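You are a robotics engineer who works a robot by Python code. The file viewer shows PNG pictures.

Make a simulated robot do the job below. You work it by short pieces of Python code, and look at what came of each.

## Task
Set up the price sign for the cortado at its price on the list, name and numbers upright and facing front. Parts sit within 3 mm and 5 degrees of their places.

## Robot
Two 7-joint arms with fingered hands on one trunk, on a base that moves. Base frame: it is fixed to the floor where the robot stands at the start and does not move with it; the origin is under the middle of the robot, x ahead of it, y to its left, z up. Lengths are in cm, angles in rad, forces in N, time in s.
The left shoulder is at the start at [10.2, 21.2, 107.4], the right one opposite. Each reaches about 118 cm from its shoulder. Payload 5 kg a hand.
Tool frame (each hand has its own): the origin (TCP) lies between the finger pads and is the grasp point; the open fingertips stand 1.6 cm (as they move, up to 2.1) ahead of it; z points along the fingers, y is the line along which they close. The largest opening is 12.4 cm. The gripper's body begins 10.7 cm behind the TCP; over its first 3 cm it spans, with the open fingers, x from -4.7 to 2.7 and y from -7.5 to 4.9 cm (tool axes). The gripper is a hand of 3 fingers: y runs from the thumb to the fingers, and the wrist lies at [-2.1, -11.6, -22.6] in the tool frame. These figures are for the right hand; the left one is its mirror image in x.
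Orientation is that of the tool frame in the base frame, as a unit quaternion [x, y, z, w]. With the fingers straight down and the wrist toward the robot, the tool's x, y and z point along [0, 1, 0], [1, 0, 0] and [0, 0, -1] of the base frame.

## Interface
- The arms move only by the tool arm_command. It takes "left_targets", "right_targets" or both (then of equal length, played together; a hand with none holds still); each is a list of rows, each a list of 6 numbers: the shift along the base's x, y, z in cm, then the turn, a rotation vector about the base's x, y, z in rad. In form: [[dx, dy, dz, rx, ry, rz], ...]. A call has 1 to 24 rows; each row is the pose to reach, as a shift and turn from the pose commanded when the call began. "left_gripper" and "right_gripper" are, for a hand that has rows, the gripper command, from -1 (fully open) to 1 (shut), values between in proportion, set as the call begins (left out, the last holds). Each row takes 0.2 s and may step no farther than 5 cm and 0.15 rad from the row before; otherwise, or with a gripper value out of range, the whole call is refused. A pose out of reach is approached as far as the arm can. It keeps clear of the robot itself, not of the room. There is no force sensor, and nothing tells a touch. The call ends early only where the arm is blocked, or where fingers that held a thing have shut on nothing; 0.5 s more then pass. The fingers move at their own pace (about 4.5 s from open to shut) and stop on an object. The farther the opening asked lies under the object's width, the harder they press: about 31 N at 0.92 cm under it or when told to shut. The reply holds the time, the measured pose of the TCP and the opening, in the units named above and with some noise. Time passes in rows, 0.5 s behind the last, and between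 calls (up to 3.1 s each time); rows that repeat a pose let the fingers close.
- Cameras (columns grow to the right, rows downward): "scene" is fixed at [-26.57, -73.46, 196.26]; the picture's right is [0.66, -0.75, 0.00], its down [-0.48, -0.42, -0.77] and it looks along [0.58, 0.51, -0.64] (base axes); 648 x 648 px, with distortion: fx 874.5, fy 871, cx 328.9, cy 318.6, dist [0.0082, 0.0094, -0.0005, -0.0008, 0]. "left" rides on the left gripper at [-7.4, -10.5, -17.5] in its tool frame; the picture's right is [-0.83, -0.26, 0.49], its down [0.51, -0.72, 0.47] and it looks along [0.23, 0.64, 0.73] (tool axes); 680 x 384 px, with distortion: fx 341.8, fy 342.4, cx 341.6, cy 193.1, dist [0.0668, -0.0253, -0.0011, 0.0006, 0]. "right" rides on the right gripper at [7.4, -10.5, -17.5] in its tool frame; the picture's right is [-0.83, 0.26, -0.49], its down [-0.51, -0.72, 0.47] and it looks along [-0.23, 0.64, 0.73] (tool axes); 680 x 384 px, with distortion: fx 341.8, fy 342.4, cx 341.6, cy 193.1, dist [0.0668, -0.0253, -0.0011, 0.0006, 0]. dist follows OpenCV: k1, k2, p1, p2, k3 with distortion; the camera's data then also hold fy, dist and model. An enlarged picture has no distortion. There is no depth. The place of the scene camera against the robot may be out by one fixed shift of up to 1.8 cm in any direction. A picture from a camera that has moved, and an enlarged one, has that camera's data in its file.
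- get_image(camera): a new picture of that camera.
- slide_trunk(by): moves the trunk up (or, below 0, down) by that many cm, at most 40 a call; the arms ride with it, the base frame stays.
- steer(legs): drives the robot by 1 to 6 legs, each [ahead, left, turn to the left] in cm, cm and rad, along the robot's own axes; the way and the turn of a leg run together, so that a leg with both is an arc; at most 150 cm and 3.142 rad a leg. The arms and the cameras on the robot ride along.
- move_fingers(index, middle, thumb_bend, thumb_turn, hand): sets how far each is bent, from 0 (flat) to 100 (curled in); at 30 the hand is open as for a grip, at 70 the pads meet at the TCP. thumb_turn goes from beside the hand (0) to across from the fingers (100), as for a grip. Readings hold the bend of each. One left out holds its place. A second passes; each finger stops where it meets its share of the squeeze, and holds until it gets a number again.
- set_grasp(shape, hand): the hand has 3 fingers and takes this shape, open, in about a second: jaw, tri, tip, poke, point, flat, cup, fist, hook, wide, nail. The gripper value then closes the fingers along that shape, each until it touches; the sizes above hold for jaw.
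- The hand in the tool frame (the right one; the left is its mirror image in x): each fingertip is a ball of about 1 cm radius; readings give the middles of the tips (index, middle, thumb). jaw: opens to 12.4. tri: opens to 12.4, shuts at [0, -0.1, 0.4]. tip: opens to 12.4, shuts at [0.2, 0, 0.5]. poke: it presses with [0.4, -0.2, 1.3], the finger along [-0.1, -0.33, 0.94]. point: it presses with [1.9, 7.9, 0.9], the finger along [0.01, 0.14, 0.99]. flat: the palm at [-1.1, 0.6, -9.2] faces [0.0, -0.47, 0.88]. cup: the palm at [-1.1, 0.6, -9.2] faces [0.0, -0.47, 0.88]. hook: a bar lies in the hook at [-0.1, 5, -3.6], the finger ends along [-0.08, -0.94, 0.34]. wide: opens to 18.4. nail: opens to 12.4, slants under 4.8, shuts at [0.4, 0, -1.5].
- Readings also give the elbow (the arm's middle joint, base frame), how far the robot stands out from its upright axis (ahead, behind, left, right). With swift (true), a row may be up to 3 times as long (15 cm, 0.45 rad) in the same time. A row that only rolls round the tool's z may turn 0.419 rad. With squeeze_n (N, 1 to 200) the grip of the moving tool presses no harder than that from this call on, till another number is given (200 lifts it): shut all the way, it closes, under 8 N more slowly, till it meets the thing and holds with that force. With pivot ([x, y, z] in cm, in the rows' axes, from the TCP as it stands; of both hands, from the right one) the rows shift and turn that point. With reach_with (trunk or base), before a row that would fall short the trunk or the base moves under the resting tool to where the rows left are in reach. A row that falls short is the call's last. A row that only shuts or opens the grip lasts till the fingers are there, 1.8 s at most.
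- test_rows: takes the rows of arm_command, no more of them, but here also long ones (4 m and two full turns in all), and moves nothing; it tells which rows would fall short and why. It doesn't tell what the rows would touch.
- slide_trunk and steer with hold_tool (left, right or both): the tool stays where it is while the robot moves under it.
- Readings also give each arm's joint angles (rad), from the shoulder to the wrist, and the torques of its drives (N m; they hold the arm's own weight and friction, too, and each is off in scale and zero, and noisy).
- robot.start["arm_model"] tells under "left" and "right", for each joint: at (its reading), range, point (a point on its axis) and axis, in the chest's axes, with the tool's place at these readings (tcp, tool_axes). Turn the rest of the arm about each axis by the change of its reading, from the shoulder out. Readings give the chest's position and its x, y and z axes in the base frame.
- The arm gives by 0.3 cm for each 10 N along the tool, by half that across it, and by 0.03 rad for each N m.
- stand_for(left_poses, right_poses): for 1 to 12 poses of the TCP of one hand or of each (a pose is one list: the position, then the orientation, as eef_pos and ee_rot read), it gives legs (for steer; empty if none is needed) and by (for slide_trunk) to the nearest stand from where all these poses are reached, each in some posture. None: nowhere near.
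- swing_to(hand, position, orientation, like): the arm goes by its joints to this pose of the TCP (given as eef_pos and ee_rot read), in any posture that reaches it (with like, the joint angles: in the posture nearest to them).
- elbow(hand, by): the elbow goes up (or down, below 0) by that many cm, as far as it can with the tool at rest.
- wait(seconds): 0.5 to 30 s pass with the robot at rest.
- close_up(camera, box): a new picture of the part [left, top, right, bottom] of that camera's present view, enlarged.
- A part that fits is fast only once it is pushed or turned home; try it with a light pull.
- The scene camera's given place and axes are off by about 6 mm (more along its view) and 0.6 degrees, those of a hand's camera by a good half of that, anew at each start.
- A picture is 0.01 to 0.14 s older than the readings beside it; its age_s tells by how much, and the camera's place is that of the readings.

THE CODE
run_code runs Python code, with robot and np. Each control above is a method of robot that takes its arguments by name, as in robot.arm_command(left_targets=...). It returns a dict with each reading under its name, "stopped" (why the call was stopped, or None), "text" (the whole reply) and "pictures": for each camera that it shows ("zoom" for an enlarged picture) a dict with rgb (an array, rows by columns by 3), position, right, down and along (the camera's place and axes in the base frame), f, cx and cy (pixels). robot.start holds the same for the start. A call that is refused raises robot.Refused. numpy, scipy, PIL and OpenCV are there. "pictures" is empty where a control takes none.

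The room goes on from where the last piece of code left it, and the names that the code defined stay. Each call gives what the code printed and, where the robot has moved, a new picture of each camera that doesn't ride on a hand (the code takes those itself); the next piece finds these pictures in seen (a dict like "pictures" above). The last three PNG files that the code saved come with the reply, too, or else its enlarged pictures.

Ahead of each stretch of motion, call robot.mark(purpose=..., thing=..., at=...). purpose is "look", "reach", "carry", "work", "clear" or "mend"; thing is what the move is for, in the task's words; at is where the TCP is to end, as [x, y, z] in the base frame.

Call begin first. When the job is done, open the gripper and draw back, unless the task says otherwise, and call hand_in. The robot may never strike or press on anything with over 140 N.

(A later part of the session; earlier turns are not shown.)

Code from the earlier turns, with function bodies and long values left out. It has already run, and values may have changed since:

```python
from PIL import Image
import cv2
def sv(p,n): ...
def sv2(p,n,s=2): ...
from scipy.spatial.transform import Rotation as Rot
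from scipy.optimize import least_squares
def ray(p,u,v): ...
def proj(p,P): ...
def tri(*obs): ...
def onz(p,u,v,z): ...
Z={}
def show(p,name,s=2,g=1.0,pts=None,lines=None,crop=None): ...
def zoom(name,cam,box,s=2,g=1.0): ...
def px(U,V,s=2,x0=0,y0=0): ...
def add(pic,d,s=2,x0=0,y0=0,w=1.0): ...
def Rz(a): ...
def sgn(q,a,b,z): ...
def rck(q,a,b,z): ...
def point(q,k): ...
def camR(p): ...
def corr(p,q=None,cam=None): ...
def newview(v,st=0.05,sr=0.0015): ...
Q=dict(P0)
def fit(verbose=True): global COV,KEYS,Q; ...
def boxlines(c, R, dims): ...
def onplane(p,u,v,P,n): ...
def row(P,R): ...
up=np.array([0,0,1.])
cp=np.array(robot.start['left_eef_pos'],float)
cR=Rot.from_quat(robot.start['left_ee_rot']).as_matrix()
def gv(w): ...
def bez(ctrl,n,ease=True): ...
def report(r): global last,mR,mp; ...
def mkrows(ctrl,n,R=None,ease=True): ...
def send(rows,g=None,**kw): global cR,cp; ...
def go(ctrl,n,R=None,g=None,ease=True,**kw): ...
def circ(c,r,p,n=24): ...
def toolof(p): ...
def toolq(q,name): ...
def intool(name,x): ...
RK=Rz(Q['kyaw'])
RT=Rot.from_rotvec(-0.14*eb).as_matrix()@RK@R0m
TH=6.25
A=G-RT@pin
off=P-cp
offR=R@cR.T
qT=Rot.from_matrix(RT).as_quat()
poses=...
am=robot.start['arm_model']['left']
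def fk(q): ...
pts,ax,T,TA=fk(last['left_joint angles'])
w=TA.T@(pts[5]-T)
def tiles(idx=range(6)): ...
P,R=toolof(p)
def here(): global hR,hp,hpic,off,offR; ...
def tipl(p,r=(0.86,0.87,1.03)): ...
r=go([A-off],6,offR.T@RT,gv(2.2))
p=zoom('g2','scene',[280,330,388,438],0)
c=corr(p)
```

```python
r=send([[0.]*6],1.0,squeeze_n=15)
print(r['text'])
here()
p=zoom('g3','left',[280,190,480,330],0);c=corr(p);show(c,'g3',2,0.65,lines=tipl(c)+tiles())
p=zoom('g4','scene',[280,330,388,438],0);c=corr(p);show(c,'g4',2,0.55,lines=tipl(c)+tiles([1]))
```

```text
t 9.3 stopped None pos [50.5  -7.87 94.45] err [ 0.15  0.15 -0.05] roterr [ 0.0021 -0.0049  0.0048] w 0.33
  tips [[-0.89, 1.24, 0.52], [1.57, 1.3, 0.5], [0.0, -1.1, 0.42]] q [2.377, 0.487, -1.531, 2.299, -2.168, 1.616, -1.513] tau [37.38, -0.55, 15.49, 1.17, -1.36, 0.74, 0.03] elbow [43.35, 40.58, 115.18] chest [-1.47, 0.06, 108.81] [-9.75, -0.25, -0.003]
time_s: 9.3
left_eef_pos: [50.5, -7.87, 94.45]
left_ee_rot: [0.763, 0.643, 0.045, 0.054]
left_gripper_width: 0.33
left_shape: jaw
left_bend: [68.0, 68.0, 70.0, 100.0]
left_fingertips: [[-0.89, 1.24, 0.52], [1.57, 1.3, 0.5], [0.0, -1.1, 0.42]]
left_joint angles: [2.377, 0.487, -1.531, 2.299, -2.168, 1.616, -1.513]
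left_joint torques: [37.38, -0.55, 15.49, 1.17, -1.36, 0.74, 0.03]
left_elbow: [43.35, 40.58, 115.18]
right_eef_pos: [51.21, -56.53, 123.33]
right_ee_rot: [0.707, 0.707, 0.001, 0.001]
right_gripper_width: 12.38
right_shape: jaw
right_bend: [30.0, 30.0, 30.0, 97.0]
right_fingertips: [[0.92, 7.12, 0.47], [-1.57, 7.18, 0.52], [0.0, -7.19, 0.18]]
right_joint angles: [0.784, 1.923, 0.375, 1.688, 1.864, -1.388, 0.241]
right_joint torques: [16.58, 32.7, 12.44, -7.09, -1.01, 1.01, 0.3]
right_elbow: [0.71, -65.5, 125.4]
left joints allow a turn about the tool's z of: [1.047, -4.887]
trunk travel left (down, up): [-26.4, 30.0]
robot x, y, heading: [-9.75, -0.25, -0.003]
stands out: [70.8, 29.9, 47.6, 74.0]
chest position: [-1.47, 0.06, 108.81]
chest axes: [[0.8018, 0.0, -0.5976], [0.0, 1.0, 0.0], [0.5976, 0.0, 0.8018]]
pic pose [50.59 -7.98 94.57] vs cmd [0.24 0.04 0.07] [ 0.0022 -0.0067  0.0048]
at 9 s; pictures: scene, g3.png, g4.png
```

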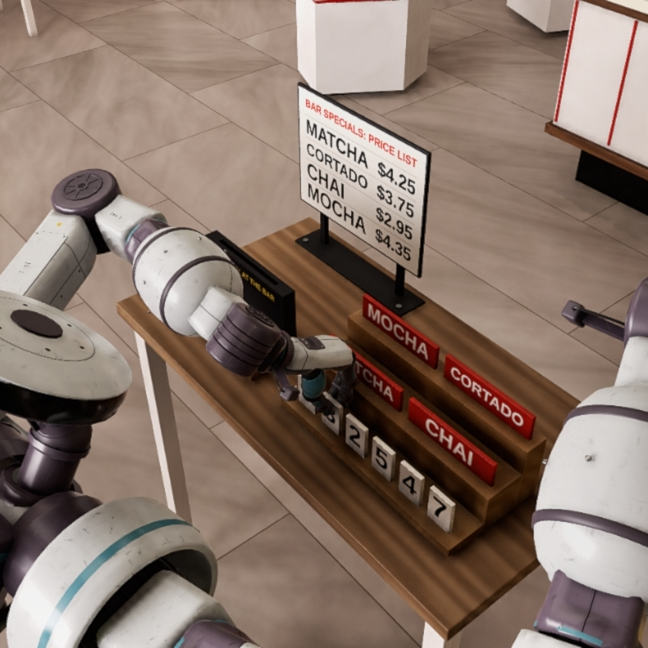

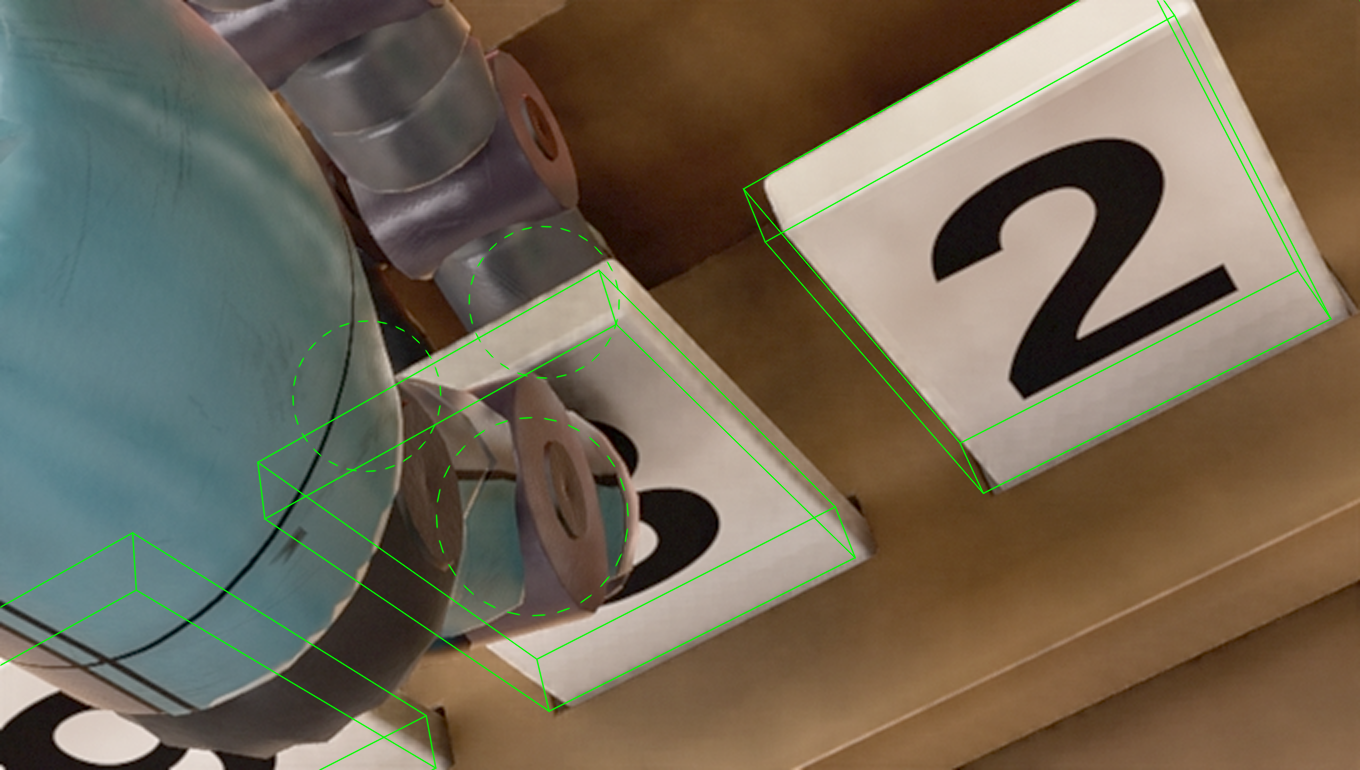

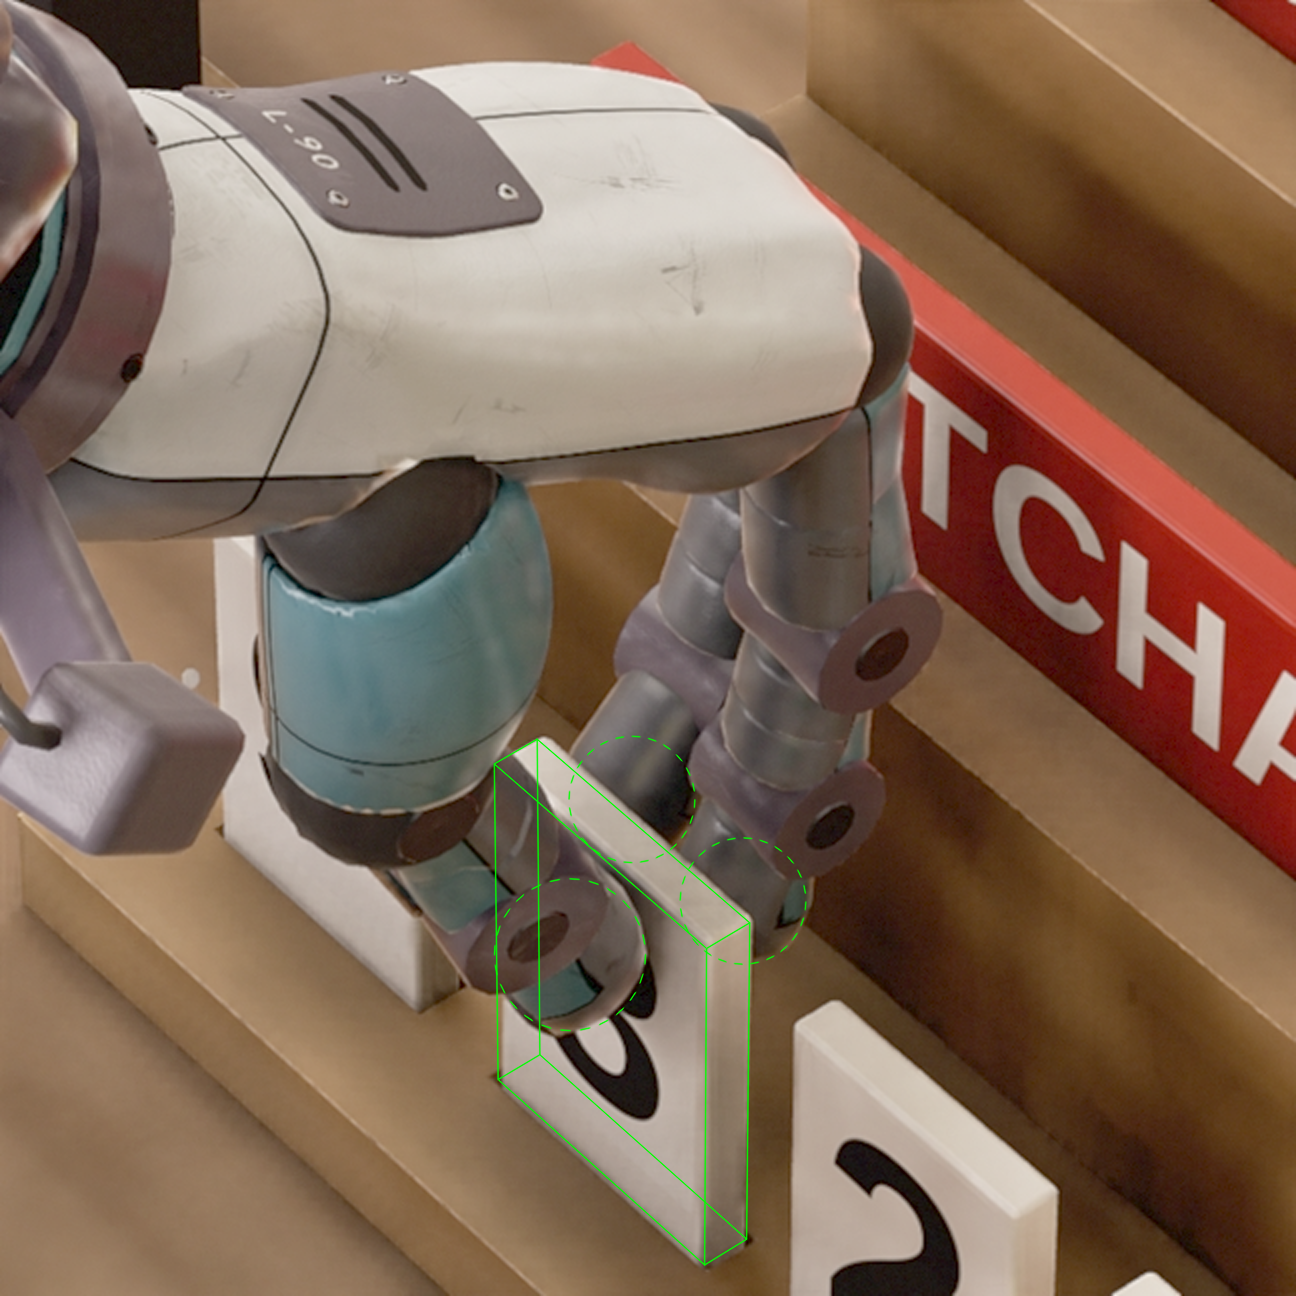

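```python
def path(pts,n,v0=0.5,v1=0.5,rad=4.0):
    # polyline with rounded corners, sampled with a smooth speed profile
    pts=[np.array(p,float) for p in pts];C=[pts[0]]
    for a,b,c in zip(pts[:-2],pts[1:-1],pts[2:]):
        ra=min(rad,0.5*np.linalg.norm(b-a));rc=min(2*rad,0.5*np.linalg.norm(c-b))
        if abs((b-a)[2])<0.7*np.linalg.norm(b-a): ra=min(2*rad,0.5*np.linalg.norm(b-a))
        if abs((c-b)[2])>0.7*np.linalg.norm(c-b): rc=min(rad,0.5*np.linalg.norm(c-b))
        p0=b-(b-a)/np.linalg.norm(b-a)*ra;p2=b+(c-b)/np.linalg.norm(c-b)*rc
        C+=[(1-t)**2*p0+2*t*(1-t)*b+t*t*p2 for t in np.linspace(0,1,30)]
    C=np.array(C+[pts[-1]]);s=np.r_[0,np.cumsum(np.linalg.norm(np.diff(C,axis=0),axis=1)+1e-9)]
    t=(np.arange(n)+0.5)/n;base=v0+(v1-v0)*t;bump=np.clip(np.sin(np.pi*t)**2*1.6,0,1)
    st=base+bump*(s[-1]-base.sum())/bump.sum();u=np.cumsum(st)
    return np.stack([np.interp(u,s,C[:,j]) for j in range(3)],1),u/s[-1],st
def prow(pts,n,R=None,r0=0.15,r1=0.85,**kw):
    Ps,u,st=path([cp]+list(pts),n,**kw);R=cR if R is None else R
    rv=Rot.from_matrix(R@cR.T).as_rotvec();w=np.clip((u-r0)/(r1-r0),0,1)
    assert st.max()<4.95,st
    return [[float(v) for v in np.r_[P-cp,rv*wi]] for P,wi in zip(Ps,w)]
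cpG1=cp.copy();cRG1=cR.copy()
Bc=cp+point(Q,'d1.CC')-point(Q,'k1.CC')
rows=prow([cp+11*up,np.r_[Bc[:2],cp[2]+11],Bc+3.5*up],20,rad=3.0)
print(np.array(rows)[:,:3].round(1))
t=robot.test_rows(left_targets=rows)['text'];print(t)
if t.startswith('every'):
    robot.mark(purpose='carry',thing='digit 3',at=[float(v) for v in Bc+off])
    send(rows);here()
    RS=Rz(Q['syaw'])
    def slots():
        L=[]
        for n in('d1','d2','d3','ns','rt','bt'):
            c=[point(Q,f'{n}.{k}') for k in('FL','FR','BR','BL')];L+=list(zip(c,c[1:]+c[:1]))
        return L
    show(corr(hpic),'l',2,0.6,lines=slots())
    p=zoom('i1','left',[280,190,480,330],0);c=corr(p);show(c,'i1',2,0.55)
    p=zoom('i2','scene',[160,222,268,330],0);c=corr(p);show(c,'i2',2,0.55)
```

```text
[[ 0.   0.   0.5]
 [ 0.   0.   1.3]
 [ 0.   0.   2.5]
 [ 0.   0.   4.4]
 [ 0.   0.   7. ]
 [ 0.2  1.1 10. ]
 [ 0.8  4.6 11. ]
 [ 1.4  8.2 11. ]
 [ 2.  11.7 11. ]
 [ 2.6 15.3 11. ]
 [ 3.2 18.9 11. ]
 [ 3.8 22.5 11. ]
 [ 4.4 26.1 11. ]
 [ 5.  29.7 11. ]
 [ 5.6 33.1 10.9]
 [ 6.  35.5 10.1]
 [ 6.2 36.5  8.6]
 [ 6.2 36.5  7.4]
 [ 6.2 36.5  6.6]
 [ 6.2 36.5  6.1]]
every row is in reach
left fingertips at the last pose, as now bent (base frame): [[57.7, 27.5, 100.3], [58.3, 30.0, 100.3], [55.6, 28.8, 100.1]]
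t 13.7 stopped None pos [ 56.6   28.56 100.61] err [0.05 0.08 0.01] roterr [-0.0007 -0.0046  0.0046] w 0.3
  tips [[-0.93, 1.05, 0.44], [1.51, 1.3, 0.36], [-0.11, -1.07, 0.39]] q [2.334, 1.312, -1.358, 2.253, -1.899, 1.251, -2.314] tau [25.82, -3.18, 15.51, 0.84, -0.72, -0.5, -0.02] elbow [15.74, 66.4, 110.28] chest [-1.47, 0.06, 108.8] [-9.75, -0.25, -0.003]
pic pose [ 56.81  28.67 100.71] vs cmd [0.26 0.19 0.11] [ 0.0037 -0.0084  0.0037]
at 14 s; pictures: scene, l.png, i1.png, i2.png
```

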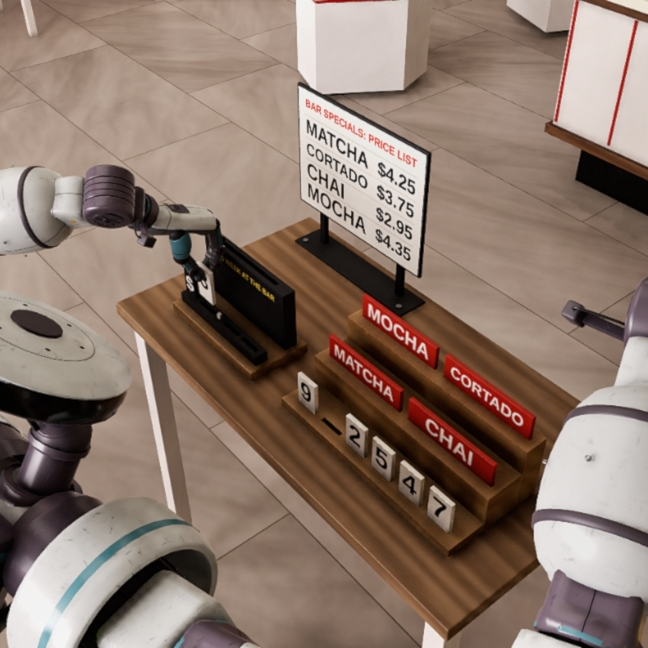

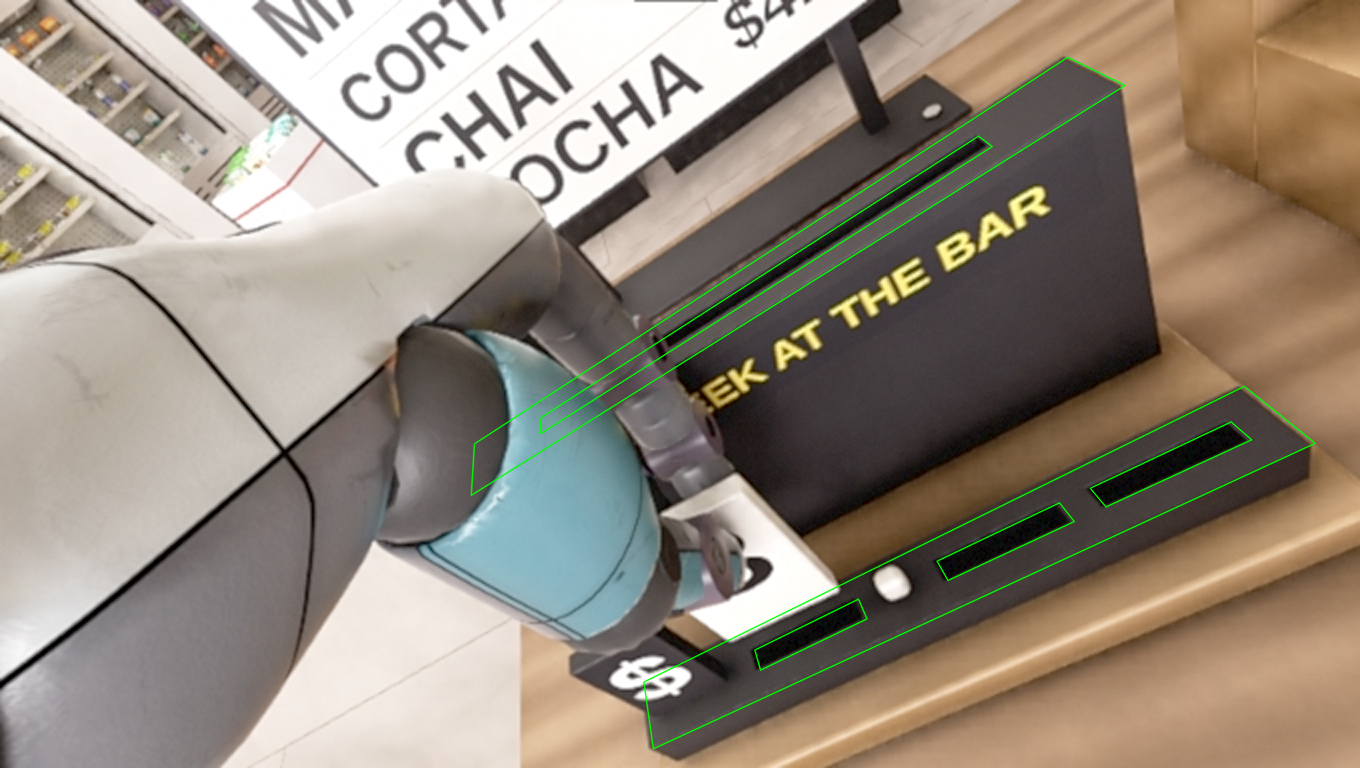

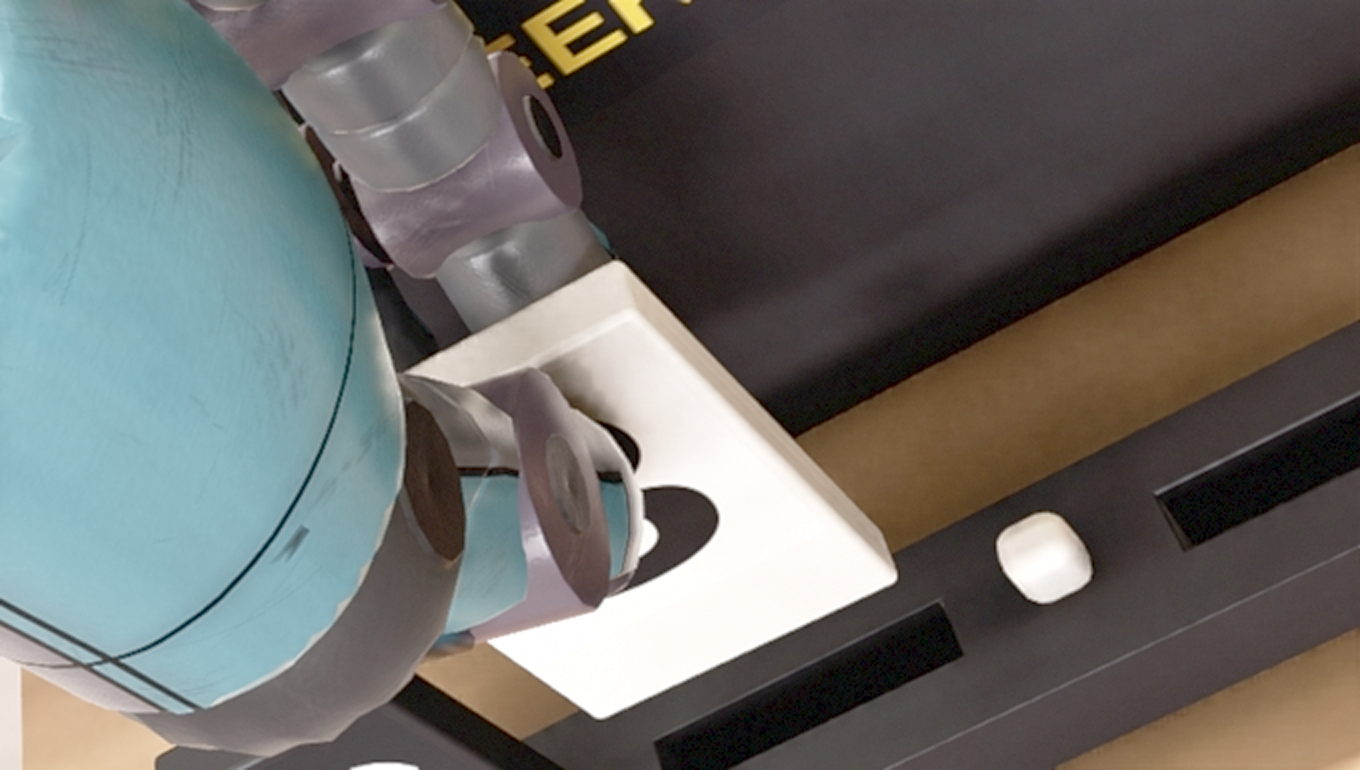

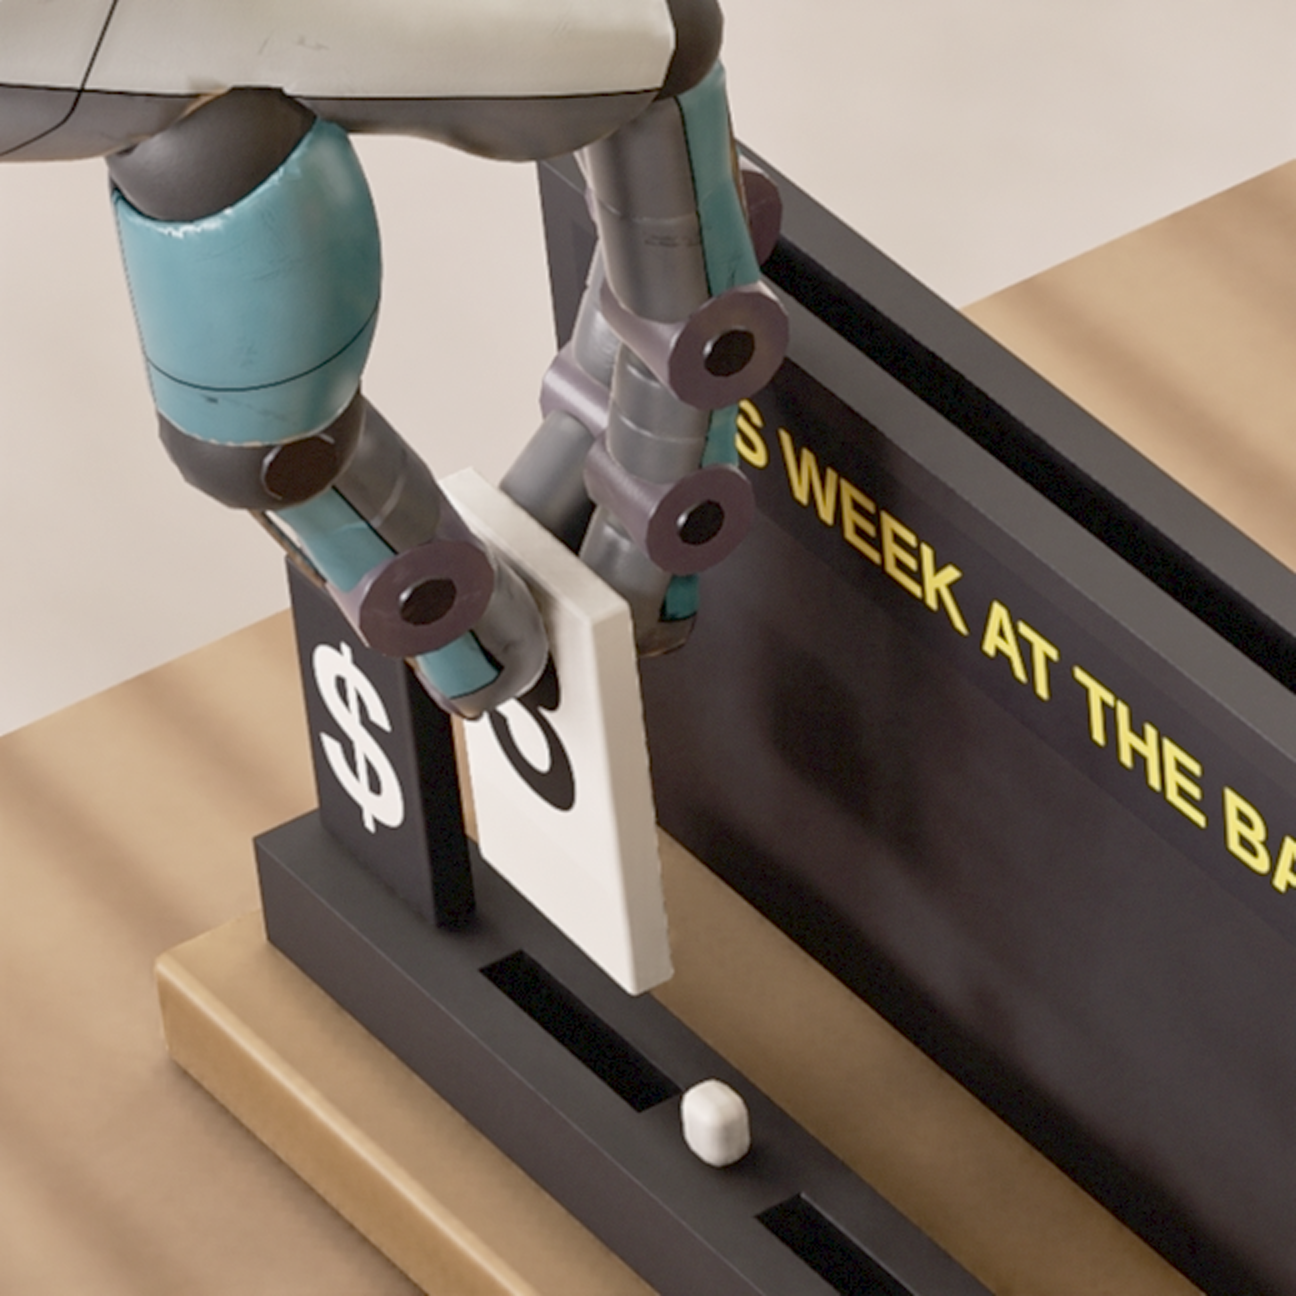

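```python
from scipy.ndimage import map_coordinates,gaussian_filter,gaussian_filter1d
def find_edge(p,A,B,R=4,t0=0.1,t1=0.9,shift=0,pol=0,out=None,step=3,minG=1.0,chan=None):
    # edge points near the projected segment; normal points away from 'out' (an inner 3D point)
    key='_g'+str(chan)
    if key not in p:
        im=p['rgb'].astype(float)
        p[key]=gaussian_filter(im.mean(2) if chan is None else im@np.array(chan,float),0.6)
    g=p[key];a,b=proj(p,A),proj(p,B);L=np.linalg.norm(b-a);d=(b-a)/L;n=np.array([-d[1],d[0]])
    if out is not None and np.dot(proj(p,out)-a,n)>0: n=-n
    s=np.arange(-R,R+.01,0.2);pts=[]
    for t in np.linspace(t0,t1,max(3,min(40,int(L*(t1-t0)/step)))):
        c=a+(b-a)*t+n*shift
        if not(R+2<c[0]<g.shape[1]-R-3 and R+2<c[1]<g.shape[0]-R-3): continue
        pr_=np.mean([map_coordinates(g,[c[1]+s*n[1]+k*d[1],c[0]+s*n[0]+k*d[0]],order=1) for k in(-1,0,1)],0)
        gr=gaussian_filter1d(pr_,2.5,order=1,mode='nearest')/0.2
        gr=np.abs(gr) if pol==0 else gr*pol
        i=gr.argmax()
        if gr[i]<minG or i<2 or i>len(s)-3: continue
        pts.append(c+n*s[i])
    return np.array(pts).reshape(-1,2),n
def eres(p,A,B,pts,n0,rr=0):
    a,b=proj(p,[A,B]);d=(b-a)/np.linalg.norm(b-a);n=np.array([-d[1],d[0]])
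    if n@n0<0:n=-n
    if rr:
        N=np.cross(A-p['position'],B-p['position']);N/=np.linalg.norm(N)
        if (proj(p,A+0.1*N)-a)@n<0:N=-N
        a,b=proj(p,[A+rr*N,B+rr*N]);d=(b-a)/np.linalg.norm(b-a);n=np.array([-d[1],d[0]])
        if n@n0<0:n=-n
    return (pts-a)@n
def moved(p,x):
    M=camR(p);o=dict(p);o['position']=p['position']+M@x[:3];o['right'],o['down'],o['along']=(M@Rot.from_rotvec(x[3:6]).as_matrix()).T;return o
def dots(p,name,sets,s=2,g=0.55,lines=None,crop=None):
    show(p,name,s,g,lines=lines,crop=crop);im=np.array(Image.open(name+'.png'));x0,y0=(crop or (0,0))[:2]
    for P in sets:
        for u,v in P: cv2.circle(im,(int(((u-x0+.5)*s-.5)*16),int(((v-y0+.5)*s-.5)*16)),20,(255,0,255),-1,cv2.LINE_AA,4)
    Image.fromarray(im).save(name+'.png')
SIDES={'F':('FL','FR'),'B':('BL','BR'),'L':('FL','BL'),'R':('FR','BR')}
EOBS=[]
def sign_edges(c,spec,R=3,q=None):
    q=q or Q;out=[]
    for e in spec:
        if isinstance(e,str): e=(e,0.1,0.9)
        n,s=e[0].split('.');ka,kb=[f'{n}.{k}' for k in SIDES[s]]
        pol=1 if n[0] in 'dnk' or n in('co',) else 0
        pts,nn=find_edge(c,point(q,ka),point(q,kb),R,e[1],e[2],pol=pol,out=point(q,n+'.CC'))
        if len(pts): out.append((ka,kb,pts,nn))
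    return out
p=zoom('i3','left',[330,10,680,360],0);p['view']='vl3';Z['i1']['view']='vl3';newview('vl3',0.12,0.003)
for v in('vl0','vl1','vr0'): newview(v,0.12,0.003)
Z['g1']['view']='vl4';newview('vl4',0.12,0.003)
add('i1',{'d1.BL':(653,741),'d1.BR':(942,597),'d1.FR':(964,655),'d2.BL':(1152,492),'d2.FL':(1185,552)},w=0.7)
add('i2',{'d1.FL':(479,970),'d1.BL':(522,949),'d1.FR':(641,1112),'rt.FL':(254,838),'d2.FL':(756,1216),'d2.BL':(801,1193)})
show(corr(p),'i3',2,0.5)
p=zoom('i4','left',[440,150,680,310],0);p['view']='vl3';show(corr(p),'i4',2,0.5)
p=zoom('i5','left',[400,10,620,140],0);p['view']='vl3';show(corr(p),'i5',2,0.5)
```

```text
at 14 s; pictures: i3.png, i4.png, i5.png
```

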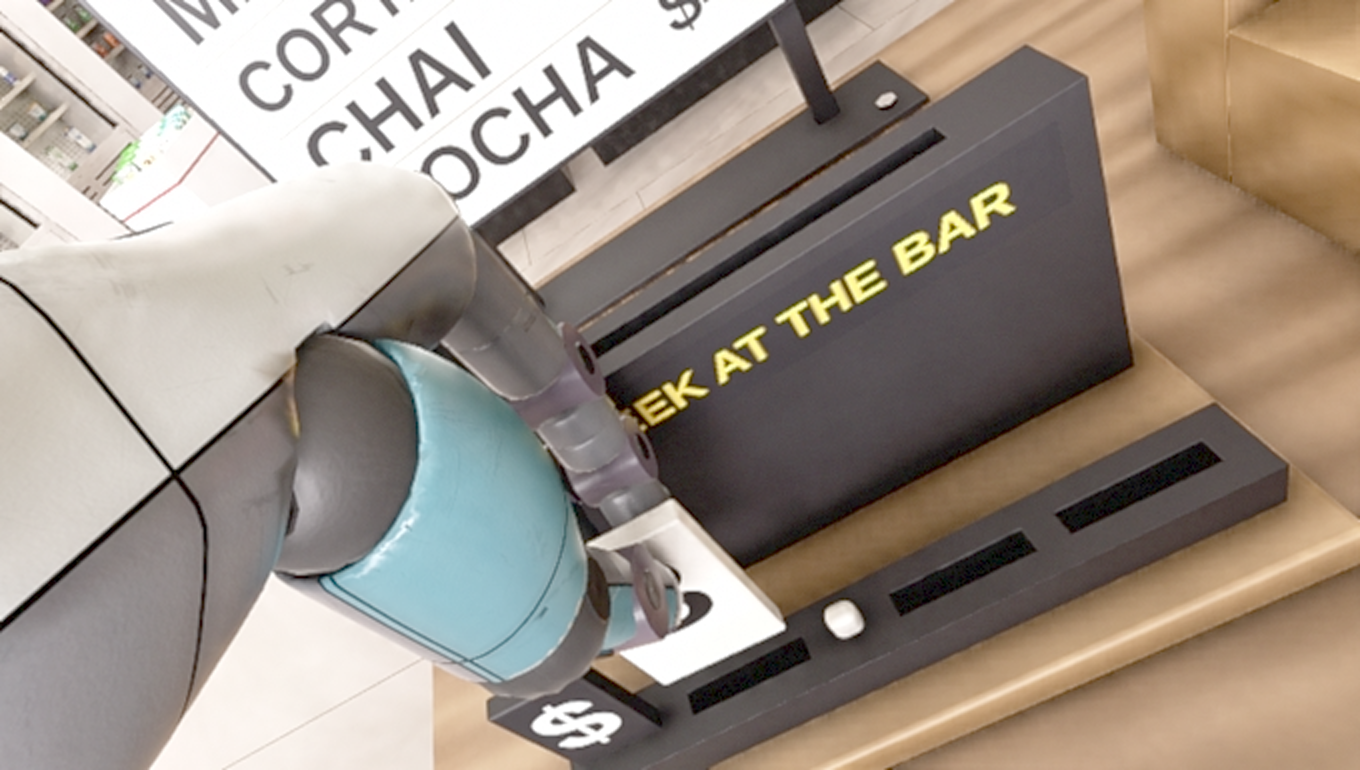

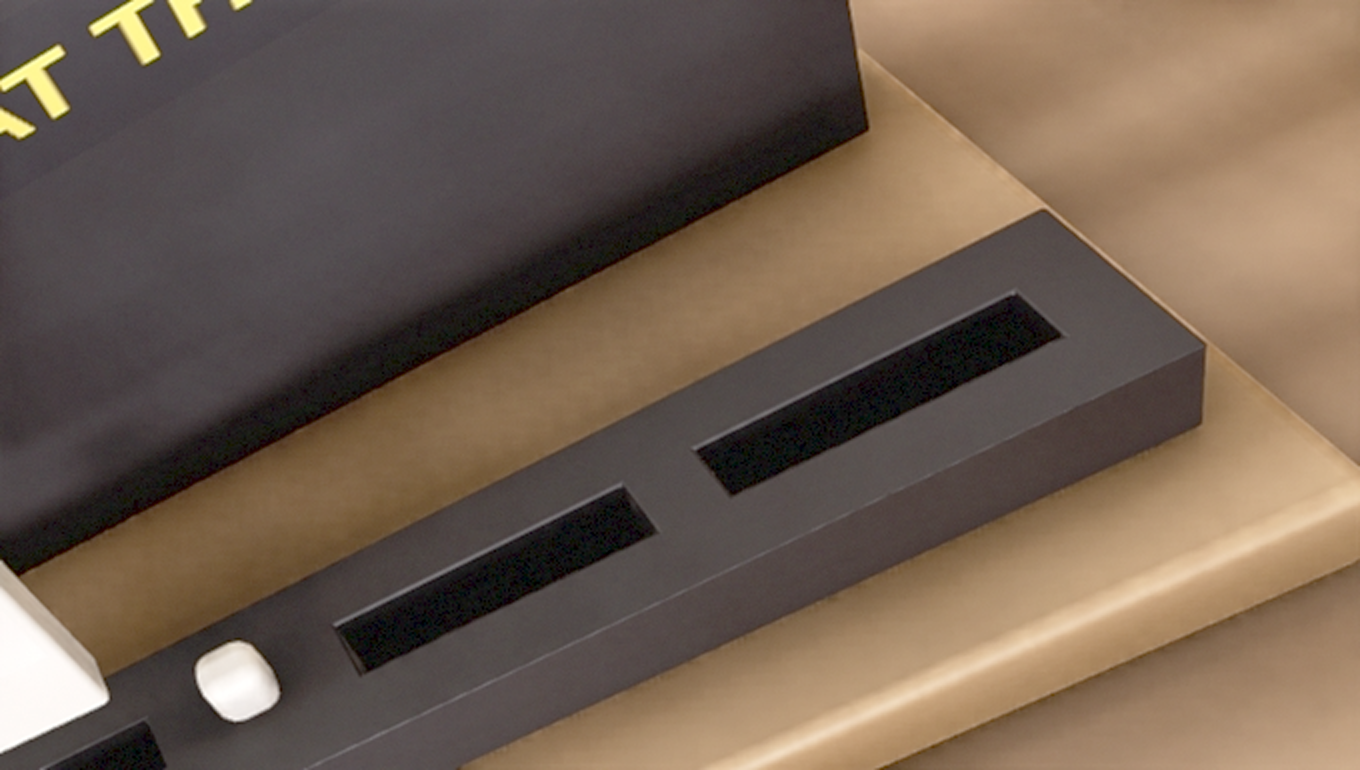

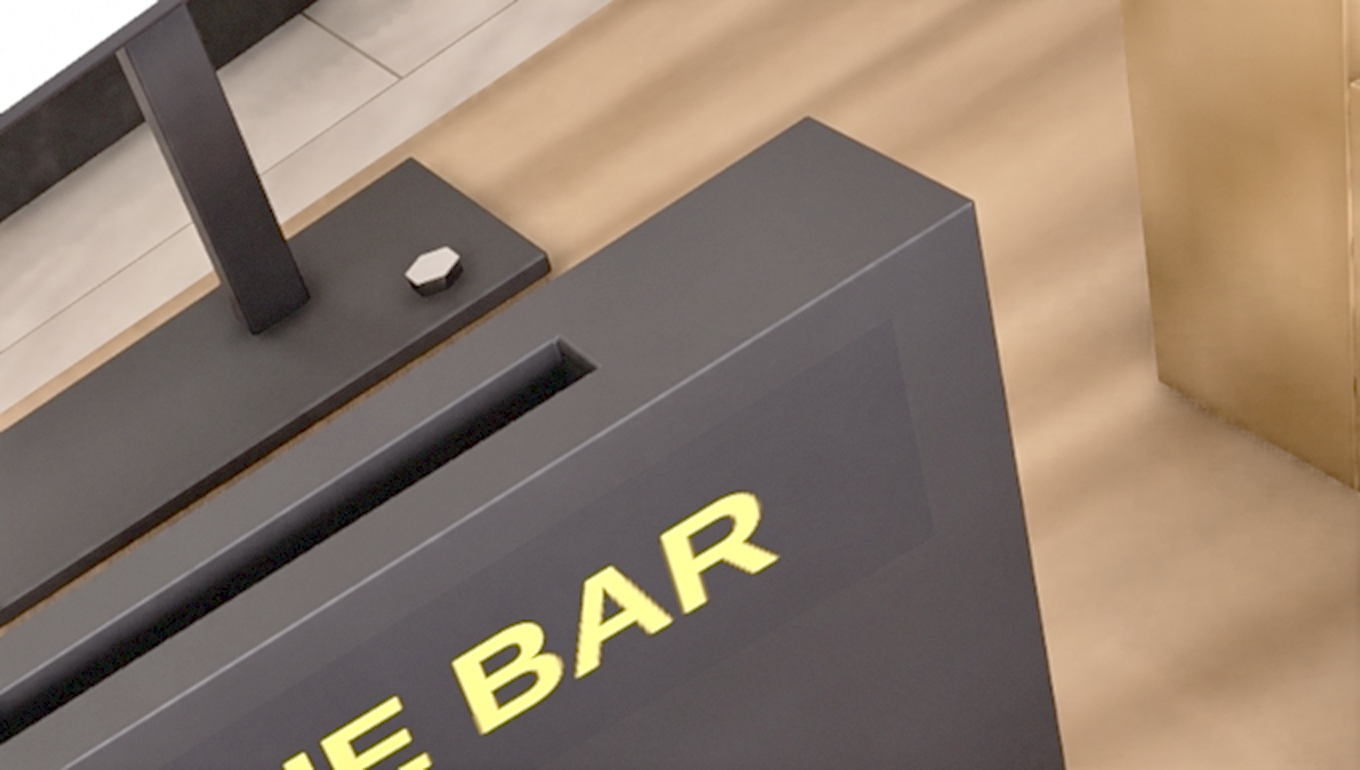

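```python
add('i4',{'d1.BR':(146,719),'d2.BL':(331,625),'d2.FL':(361,676),'d2.BR':(623,483),'d2.FR':(659,532),'d3.BL':(692,448),'d3.FL':(731,497),'d3.BR':(1015,290),'d3.FR':(1065,335),'rt.BR':(1044,209),'rt.FR':(1206,346),'rb.FR':(1202,424),'bb.FR':(869,130)})
add('i5',{'bt.BR':(808,116),'bt.FR':(974,202),'ns.BR':(558,336),'ns.FR':(598,367),'bolt':(432,265)})
add('g1',{'k1.FR':(880,550),'k1.BR':(857,494),'k2.FL':(995,497)},w=0.7)
fit()
RK=Rz(Q['kyaw']);RS=Rz(Q['syaw']);ea,eb=RS[:,0],RS[:,1]
# tile model: x = bottom centre (in slot frame, from slot mouth centre), rotvec (slot frame); dims t,w,h, rounding rr
def tile_pts(x,dims,base,rr=0):
    t,w,h=dims;R=RS@Rot.from_rotvec(x[3:6]).as_matrix();c=base+RS@x[:3]
    return {a+b+z:c+R@np.array([sa*(t/2-rr),sb*(w/2-rr),zz]) for a,sa in(('F',-1),('B',1),('C',0)) for b,sb in(('L',1),('R',-1),('C',0)) for z,zz in(('b',rr),('t',h-rr),('m',h/2))}
def tile_lines(x,dims,base):
    V=tile_pts(x,dims,base);ks=[k for k in V if 'C' not in k and 'm' not in k]
    return [(V[a],V[b]) for a in ks for b in ks if a<b and sum(i!=j for i,j in zip(a,b))==1 and 'BLb' not in(a,b)]
def fit_tile(views,base,x0,dims0,free_dims=False,rr=0.1,Rs=(8,4,2.5),chan=None,pol=-1,prior=None):
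    x=np.r_[x0,dims0].astype(float)
    for R in Rs:
        E=[];V=tile_pts(x,x[6:],base,rr)
        for c,spec in views:
            sh=rr*c['f']/((V['CCm']-c['position'])@c['along'])
            for a,b,t0,t1 in spec:
                pts,n=find_edge(c,V[a],V[b],R,t0,t1,shift=sh,pol=pol,out=V['CCm'],chan=chan,minG=2)
                if len(pts):E.append((c,a,b,pts,n))
        def res(y):
            V=tile_pts(y,y[6:],base,rr)
            r=[eres(c,V[a],V[b],pts,n,rr)/0.5*min(1,np.sqrt(6/len(pts))) for c,a,b,pts,n in E]
            r.append((y[6:]-dims0)/(0.3 if free_dims else 0.002))
            r.append((y[:6]-x0)/(prior if prior is not None else np.array([1,1,1,.1,.1,.1])))
            return np.concatenate(r)
        s=least_squares(res,x,loss='cauchy',f_scale=1.0);x=s.x
    sd=np.sqrt(np.diag(np.linalg.pinv(s.jac.T@s.jac)));V=tile_pts(x,x[6:],base,rr)
    print('bottom a,b,z',x[:3].round(3),'rot',x[3:6].round(4),'dims',x[6:].round(3));print(' sd',sd.round(3))
    print(' edges',[(a+b,len(pts),round(float(np.median(eres(c,V[a],V[b],pts,n,rr))),2),round(float(np.std(eres(c,V[a],V[b],pts,n,rr))),2)) for c,a,b,pts,n in E])
    return x,E
HS=[('BLt','BRt',0.5,0.93),('BRt','BRb',0.15,0.95),('BRb','FRb',0.1,0.9),('FLb','FRb',0.05,0.95),('FLb','FLt',0.03,0.35)]
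SS=[('BLt','BRt',0.3,0.95),('BRt','BRb',0.05,0.95),('BRb','FRb',0.1,0.9),('FLb','FRb',0.05,0.95),('FLb','FLt',0.03,0.35)]
ch,cs=corr(Z['i1']),corr(Z['i2']);base=point(Q,'d1.CC')
for nm,a,b in[('FRb',(899,580),(634,998)),('FLb',(598,723),(482,856)),('BRt',(619,257),(629,601))]:
    P,e=tri((ch,*px(*a)),(cs,*px(*b)));print(nm,(RS.T@(P-base)).round(2),e)
x,E=fit_tile([(ch,HS),(cs,SS)],base,np.array([0,0,2.4,0,0,0]),np.array([0.76,4.57,7.4]),True)
dots(ch,'o1',[e[3] for e in E if e[0] is ch],4,lines=tile_lines(x,x[6:],base)+slots(),crop=(180,110,520,385))
dots(cs,'o2',[e[3] for e in E if e[0] is cs],4,lines=tile_lines(x,x[6:],base)+slots(),crop=(180,220,420,580))
```

```text
rms px 0.5
sx=62.789±0.149, sy=23.001±0.127, syaw=-0.171±0.003, zb=101.983±0.143, z0=89.299±0.160, zr=91.431±0.157, bw=2.738±0.015, bl=24.843±0.081, sw=0.852±0.018, sl=18.061±0.063, ra=-6.675±0.022, rw=2.727±0.015, rl=24.861±0.081, rb=0.003±0.016, d1=4.784±0.023, d2=-3.189±0.019, d3=-8.967±0.031, dl=4.701±0.017, dw=0.868±0.009, nb=0.023±0.016, kx=46.776±0.131, ky=-16.734±0.111, kyaw=-0.171±0.003, L=40.803±0.126, a1=7.435±0.030, a2=14.896±0.050, a3=19.327±0.062, zt=87.102±0.168, h1=88.818±0.162, h2=94.524±0.153, h3=99.515±0.147, ka=2.451±0.019, kb0=15.978±0.050, kp=6.380±0.020, kl=4.767±0.017, kw=0.892±0.009, na2=9.917±0.037, na3=17.371±0.057, nbb=9.966±0.032, nl=18.135±0.058, nw=0.880±0.014, bx=84.723±0.185, by=4.056±0.128, bz=88.079±0.179, scene_t0=0.949±0.318, scene_r0=-0.002±0.001, scene_t1=-0.505±0.150, scene_r1=0.007±0.002, scene_t2=-0.175±0.428, scene_r2=0.010±0.002, left_t0=-0.371±0.071, left_r0=0.002±0.002, left_t1=0.036±0.071, left_r1=-0.005±0.002, left_t2=0.405±0.168, left_r2=-0.000±0.002, right_t0=0.234±0.208, right_r0=0.004±0.004, right_t1=-0.134±0.171, right_r1=-0.003±0.003, right_t2=-0.193±0.193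, right_r2=0.001±0.003
FRb [-0.33 -2.41  2.34] [0.01, 0.01]
FLb [-0.23  2.16  2.33] [0.01, 0.01]
BRt [ 0.27 -2.53  9.86] [0.03, 0.03]
bottom a,b,z [ 0.161 -0.004  2.368] rot [ 0.0093 -0.0145 -0.0156] dims [0.951 4.239 7.263]
 sd [0.018 0.014 0.035 0.004 0.006 0.005 0.025 0.019 0.058]
 edges [('BLtBRt', 24, 0.22, 0.24), ('BRtBRb', 40, -0.16, 0.09), ('BRbFRb', 4, 1.98, 0.21), ('FLbFRb', 40, -0.18, 0.19), ('FLbFLt', 19, -0.05, 0.07), ('BLtBRt', 20, -0.77, 0.19), ('BRtBRb', 40, 0.35, 0.41), ('BRbFRb', 2, 0.22, 1.4), ('FLbFRb', 27, 0.14, 0.15), ('FLbFLt', 19, 0.1, 0.08)]
at 14 s; pictures: o1.png, o2.png
```

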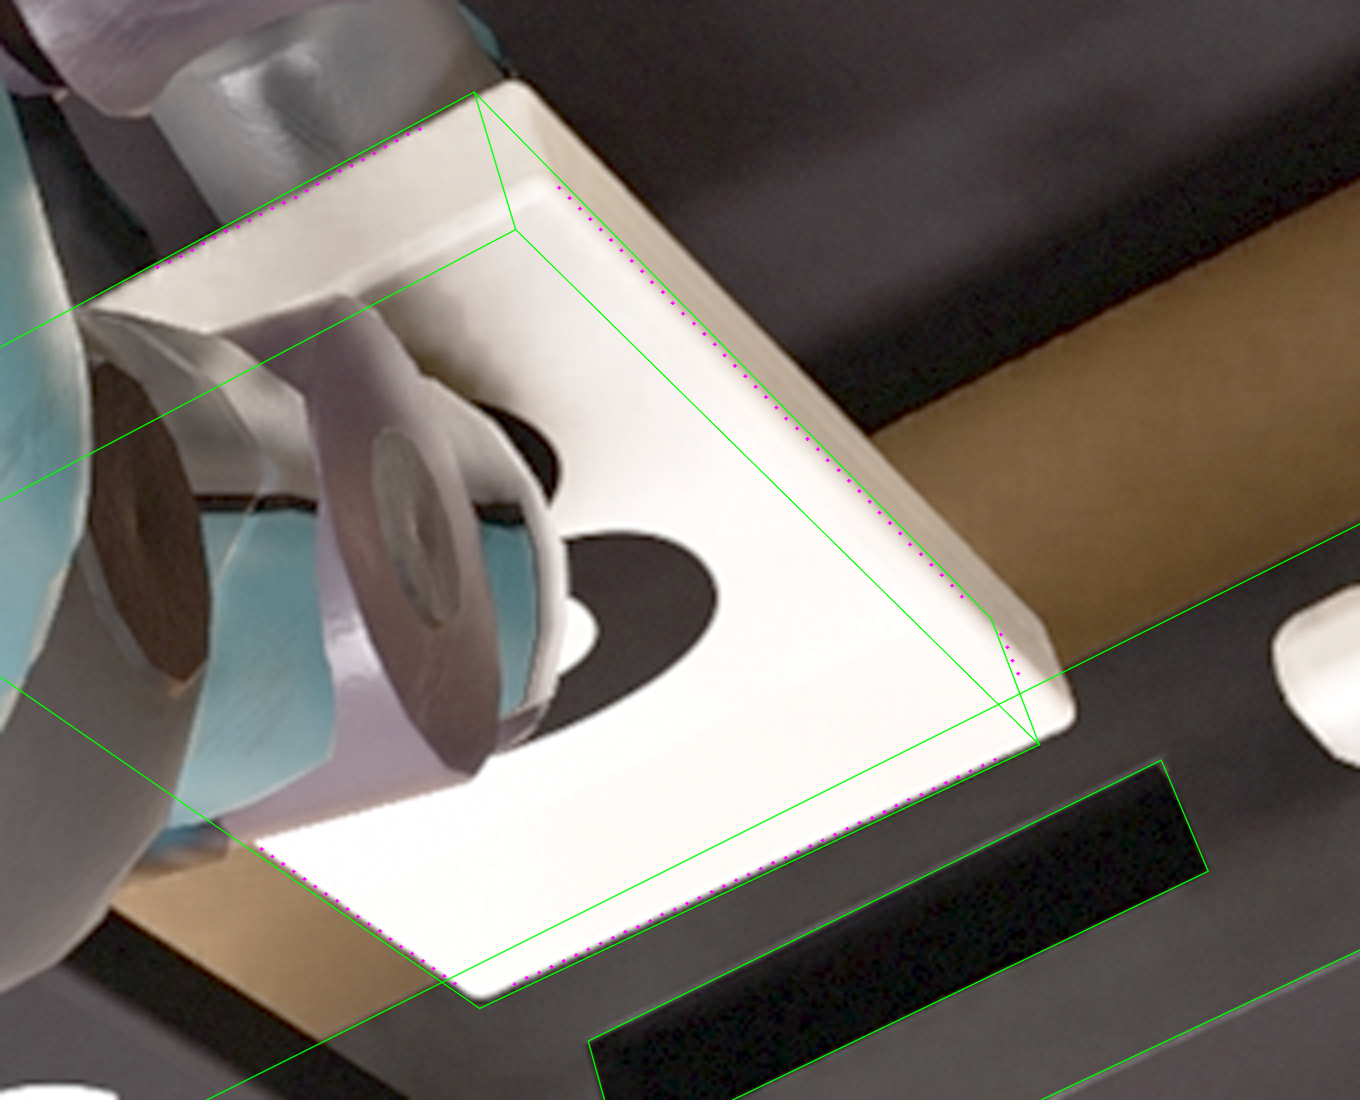

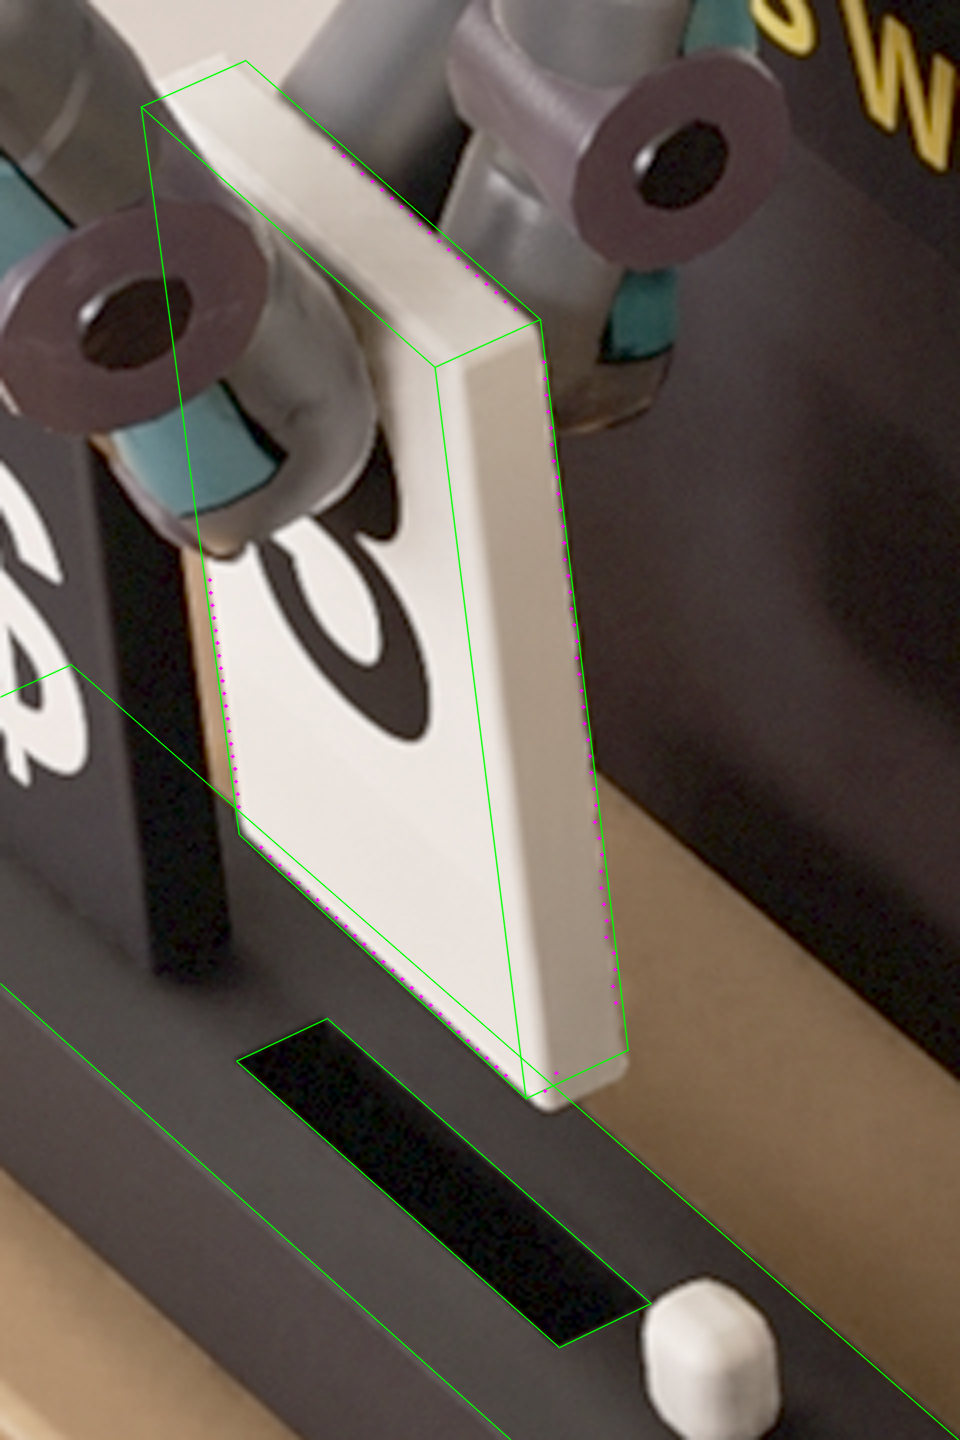

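```python
x,E=fit_tile([(ch,HS),(cs,SS)],base,np.array([0.1,-0.14,2.33,0.01,-0.02,-0.02]),np.array([0.76,4.6,7.55]),True,Rs=(4,3,2.5))
dots(ch,'o1',[e[3] for e in E if e[0] is ch],4,lines=tile_lines(x,x[6:],base)+slots(),crop=(180,110,520,385))
dots(cs,'o2',[e[3] for e in E if e[0] is cs],4,lines=tile_lines(x,x[6:],base)+slots(),crop=(180,220,420,580))
for nm,uv,bs in[('index PIP disc',(728,350),(-2.5,-2.9)),('middle PIP disc',(721,228),(0.0,-0.5))]:
    for b in bs: print(nm,(RS.T@(onplane(cs,*px(*uv),base+b*eb,eb)-base)).round(2))
print('board face',-Q['ra']-Q['bw']/2,'top',Q['zb']-Q['zr'])
```

```text
bottom a,b,z [ 0.063 -0.168  2.387] rot [ 0.0092 -0.0109 -0.0197] dims [0.786 4.571 7.439]
 sd [0.011 0.007 0.012 0.002 0.004 0.003 0.017 0.011 0.026]
 edges [('BLtBRt', 27, -0.0, 0.18), ('BRtBRb', 40, 0.02, 0.1), ('BRbFRb', 5, -0.0, 0.1), ('FLbFRb', 40, -0.17, 0.06), ('FLbFLt', 20, -0.05, 0.11), ('BLtBRt', 21, 0.04, 0.11), ('BRtBRb', 40, 0.01, 0.31), ('BRbFRb', 4, 0.05, 0.1), ('FLbFRb', 30, 0.15, 0.01), ('FLbFLt', 19, 0.11, 0.08)]
index PIP disc [ 2.49 -2.5  13.55]
index PIP disc [ 2.25 -2.9  13.88]
middle PIP disc [ 4.05 -0.   13.77]
middle PIP disc [ 3.76 -0.5  14.16]
board face 5.306026913962606 top 10.552203369993165
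at 14 s; pictures: o1.png, o2.png
```

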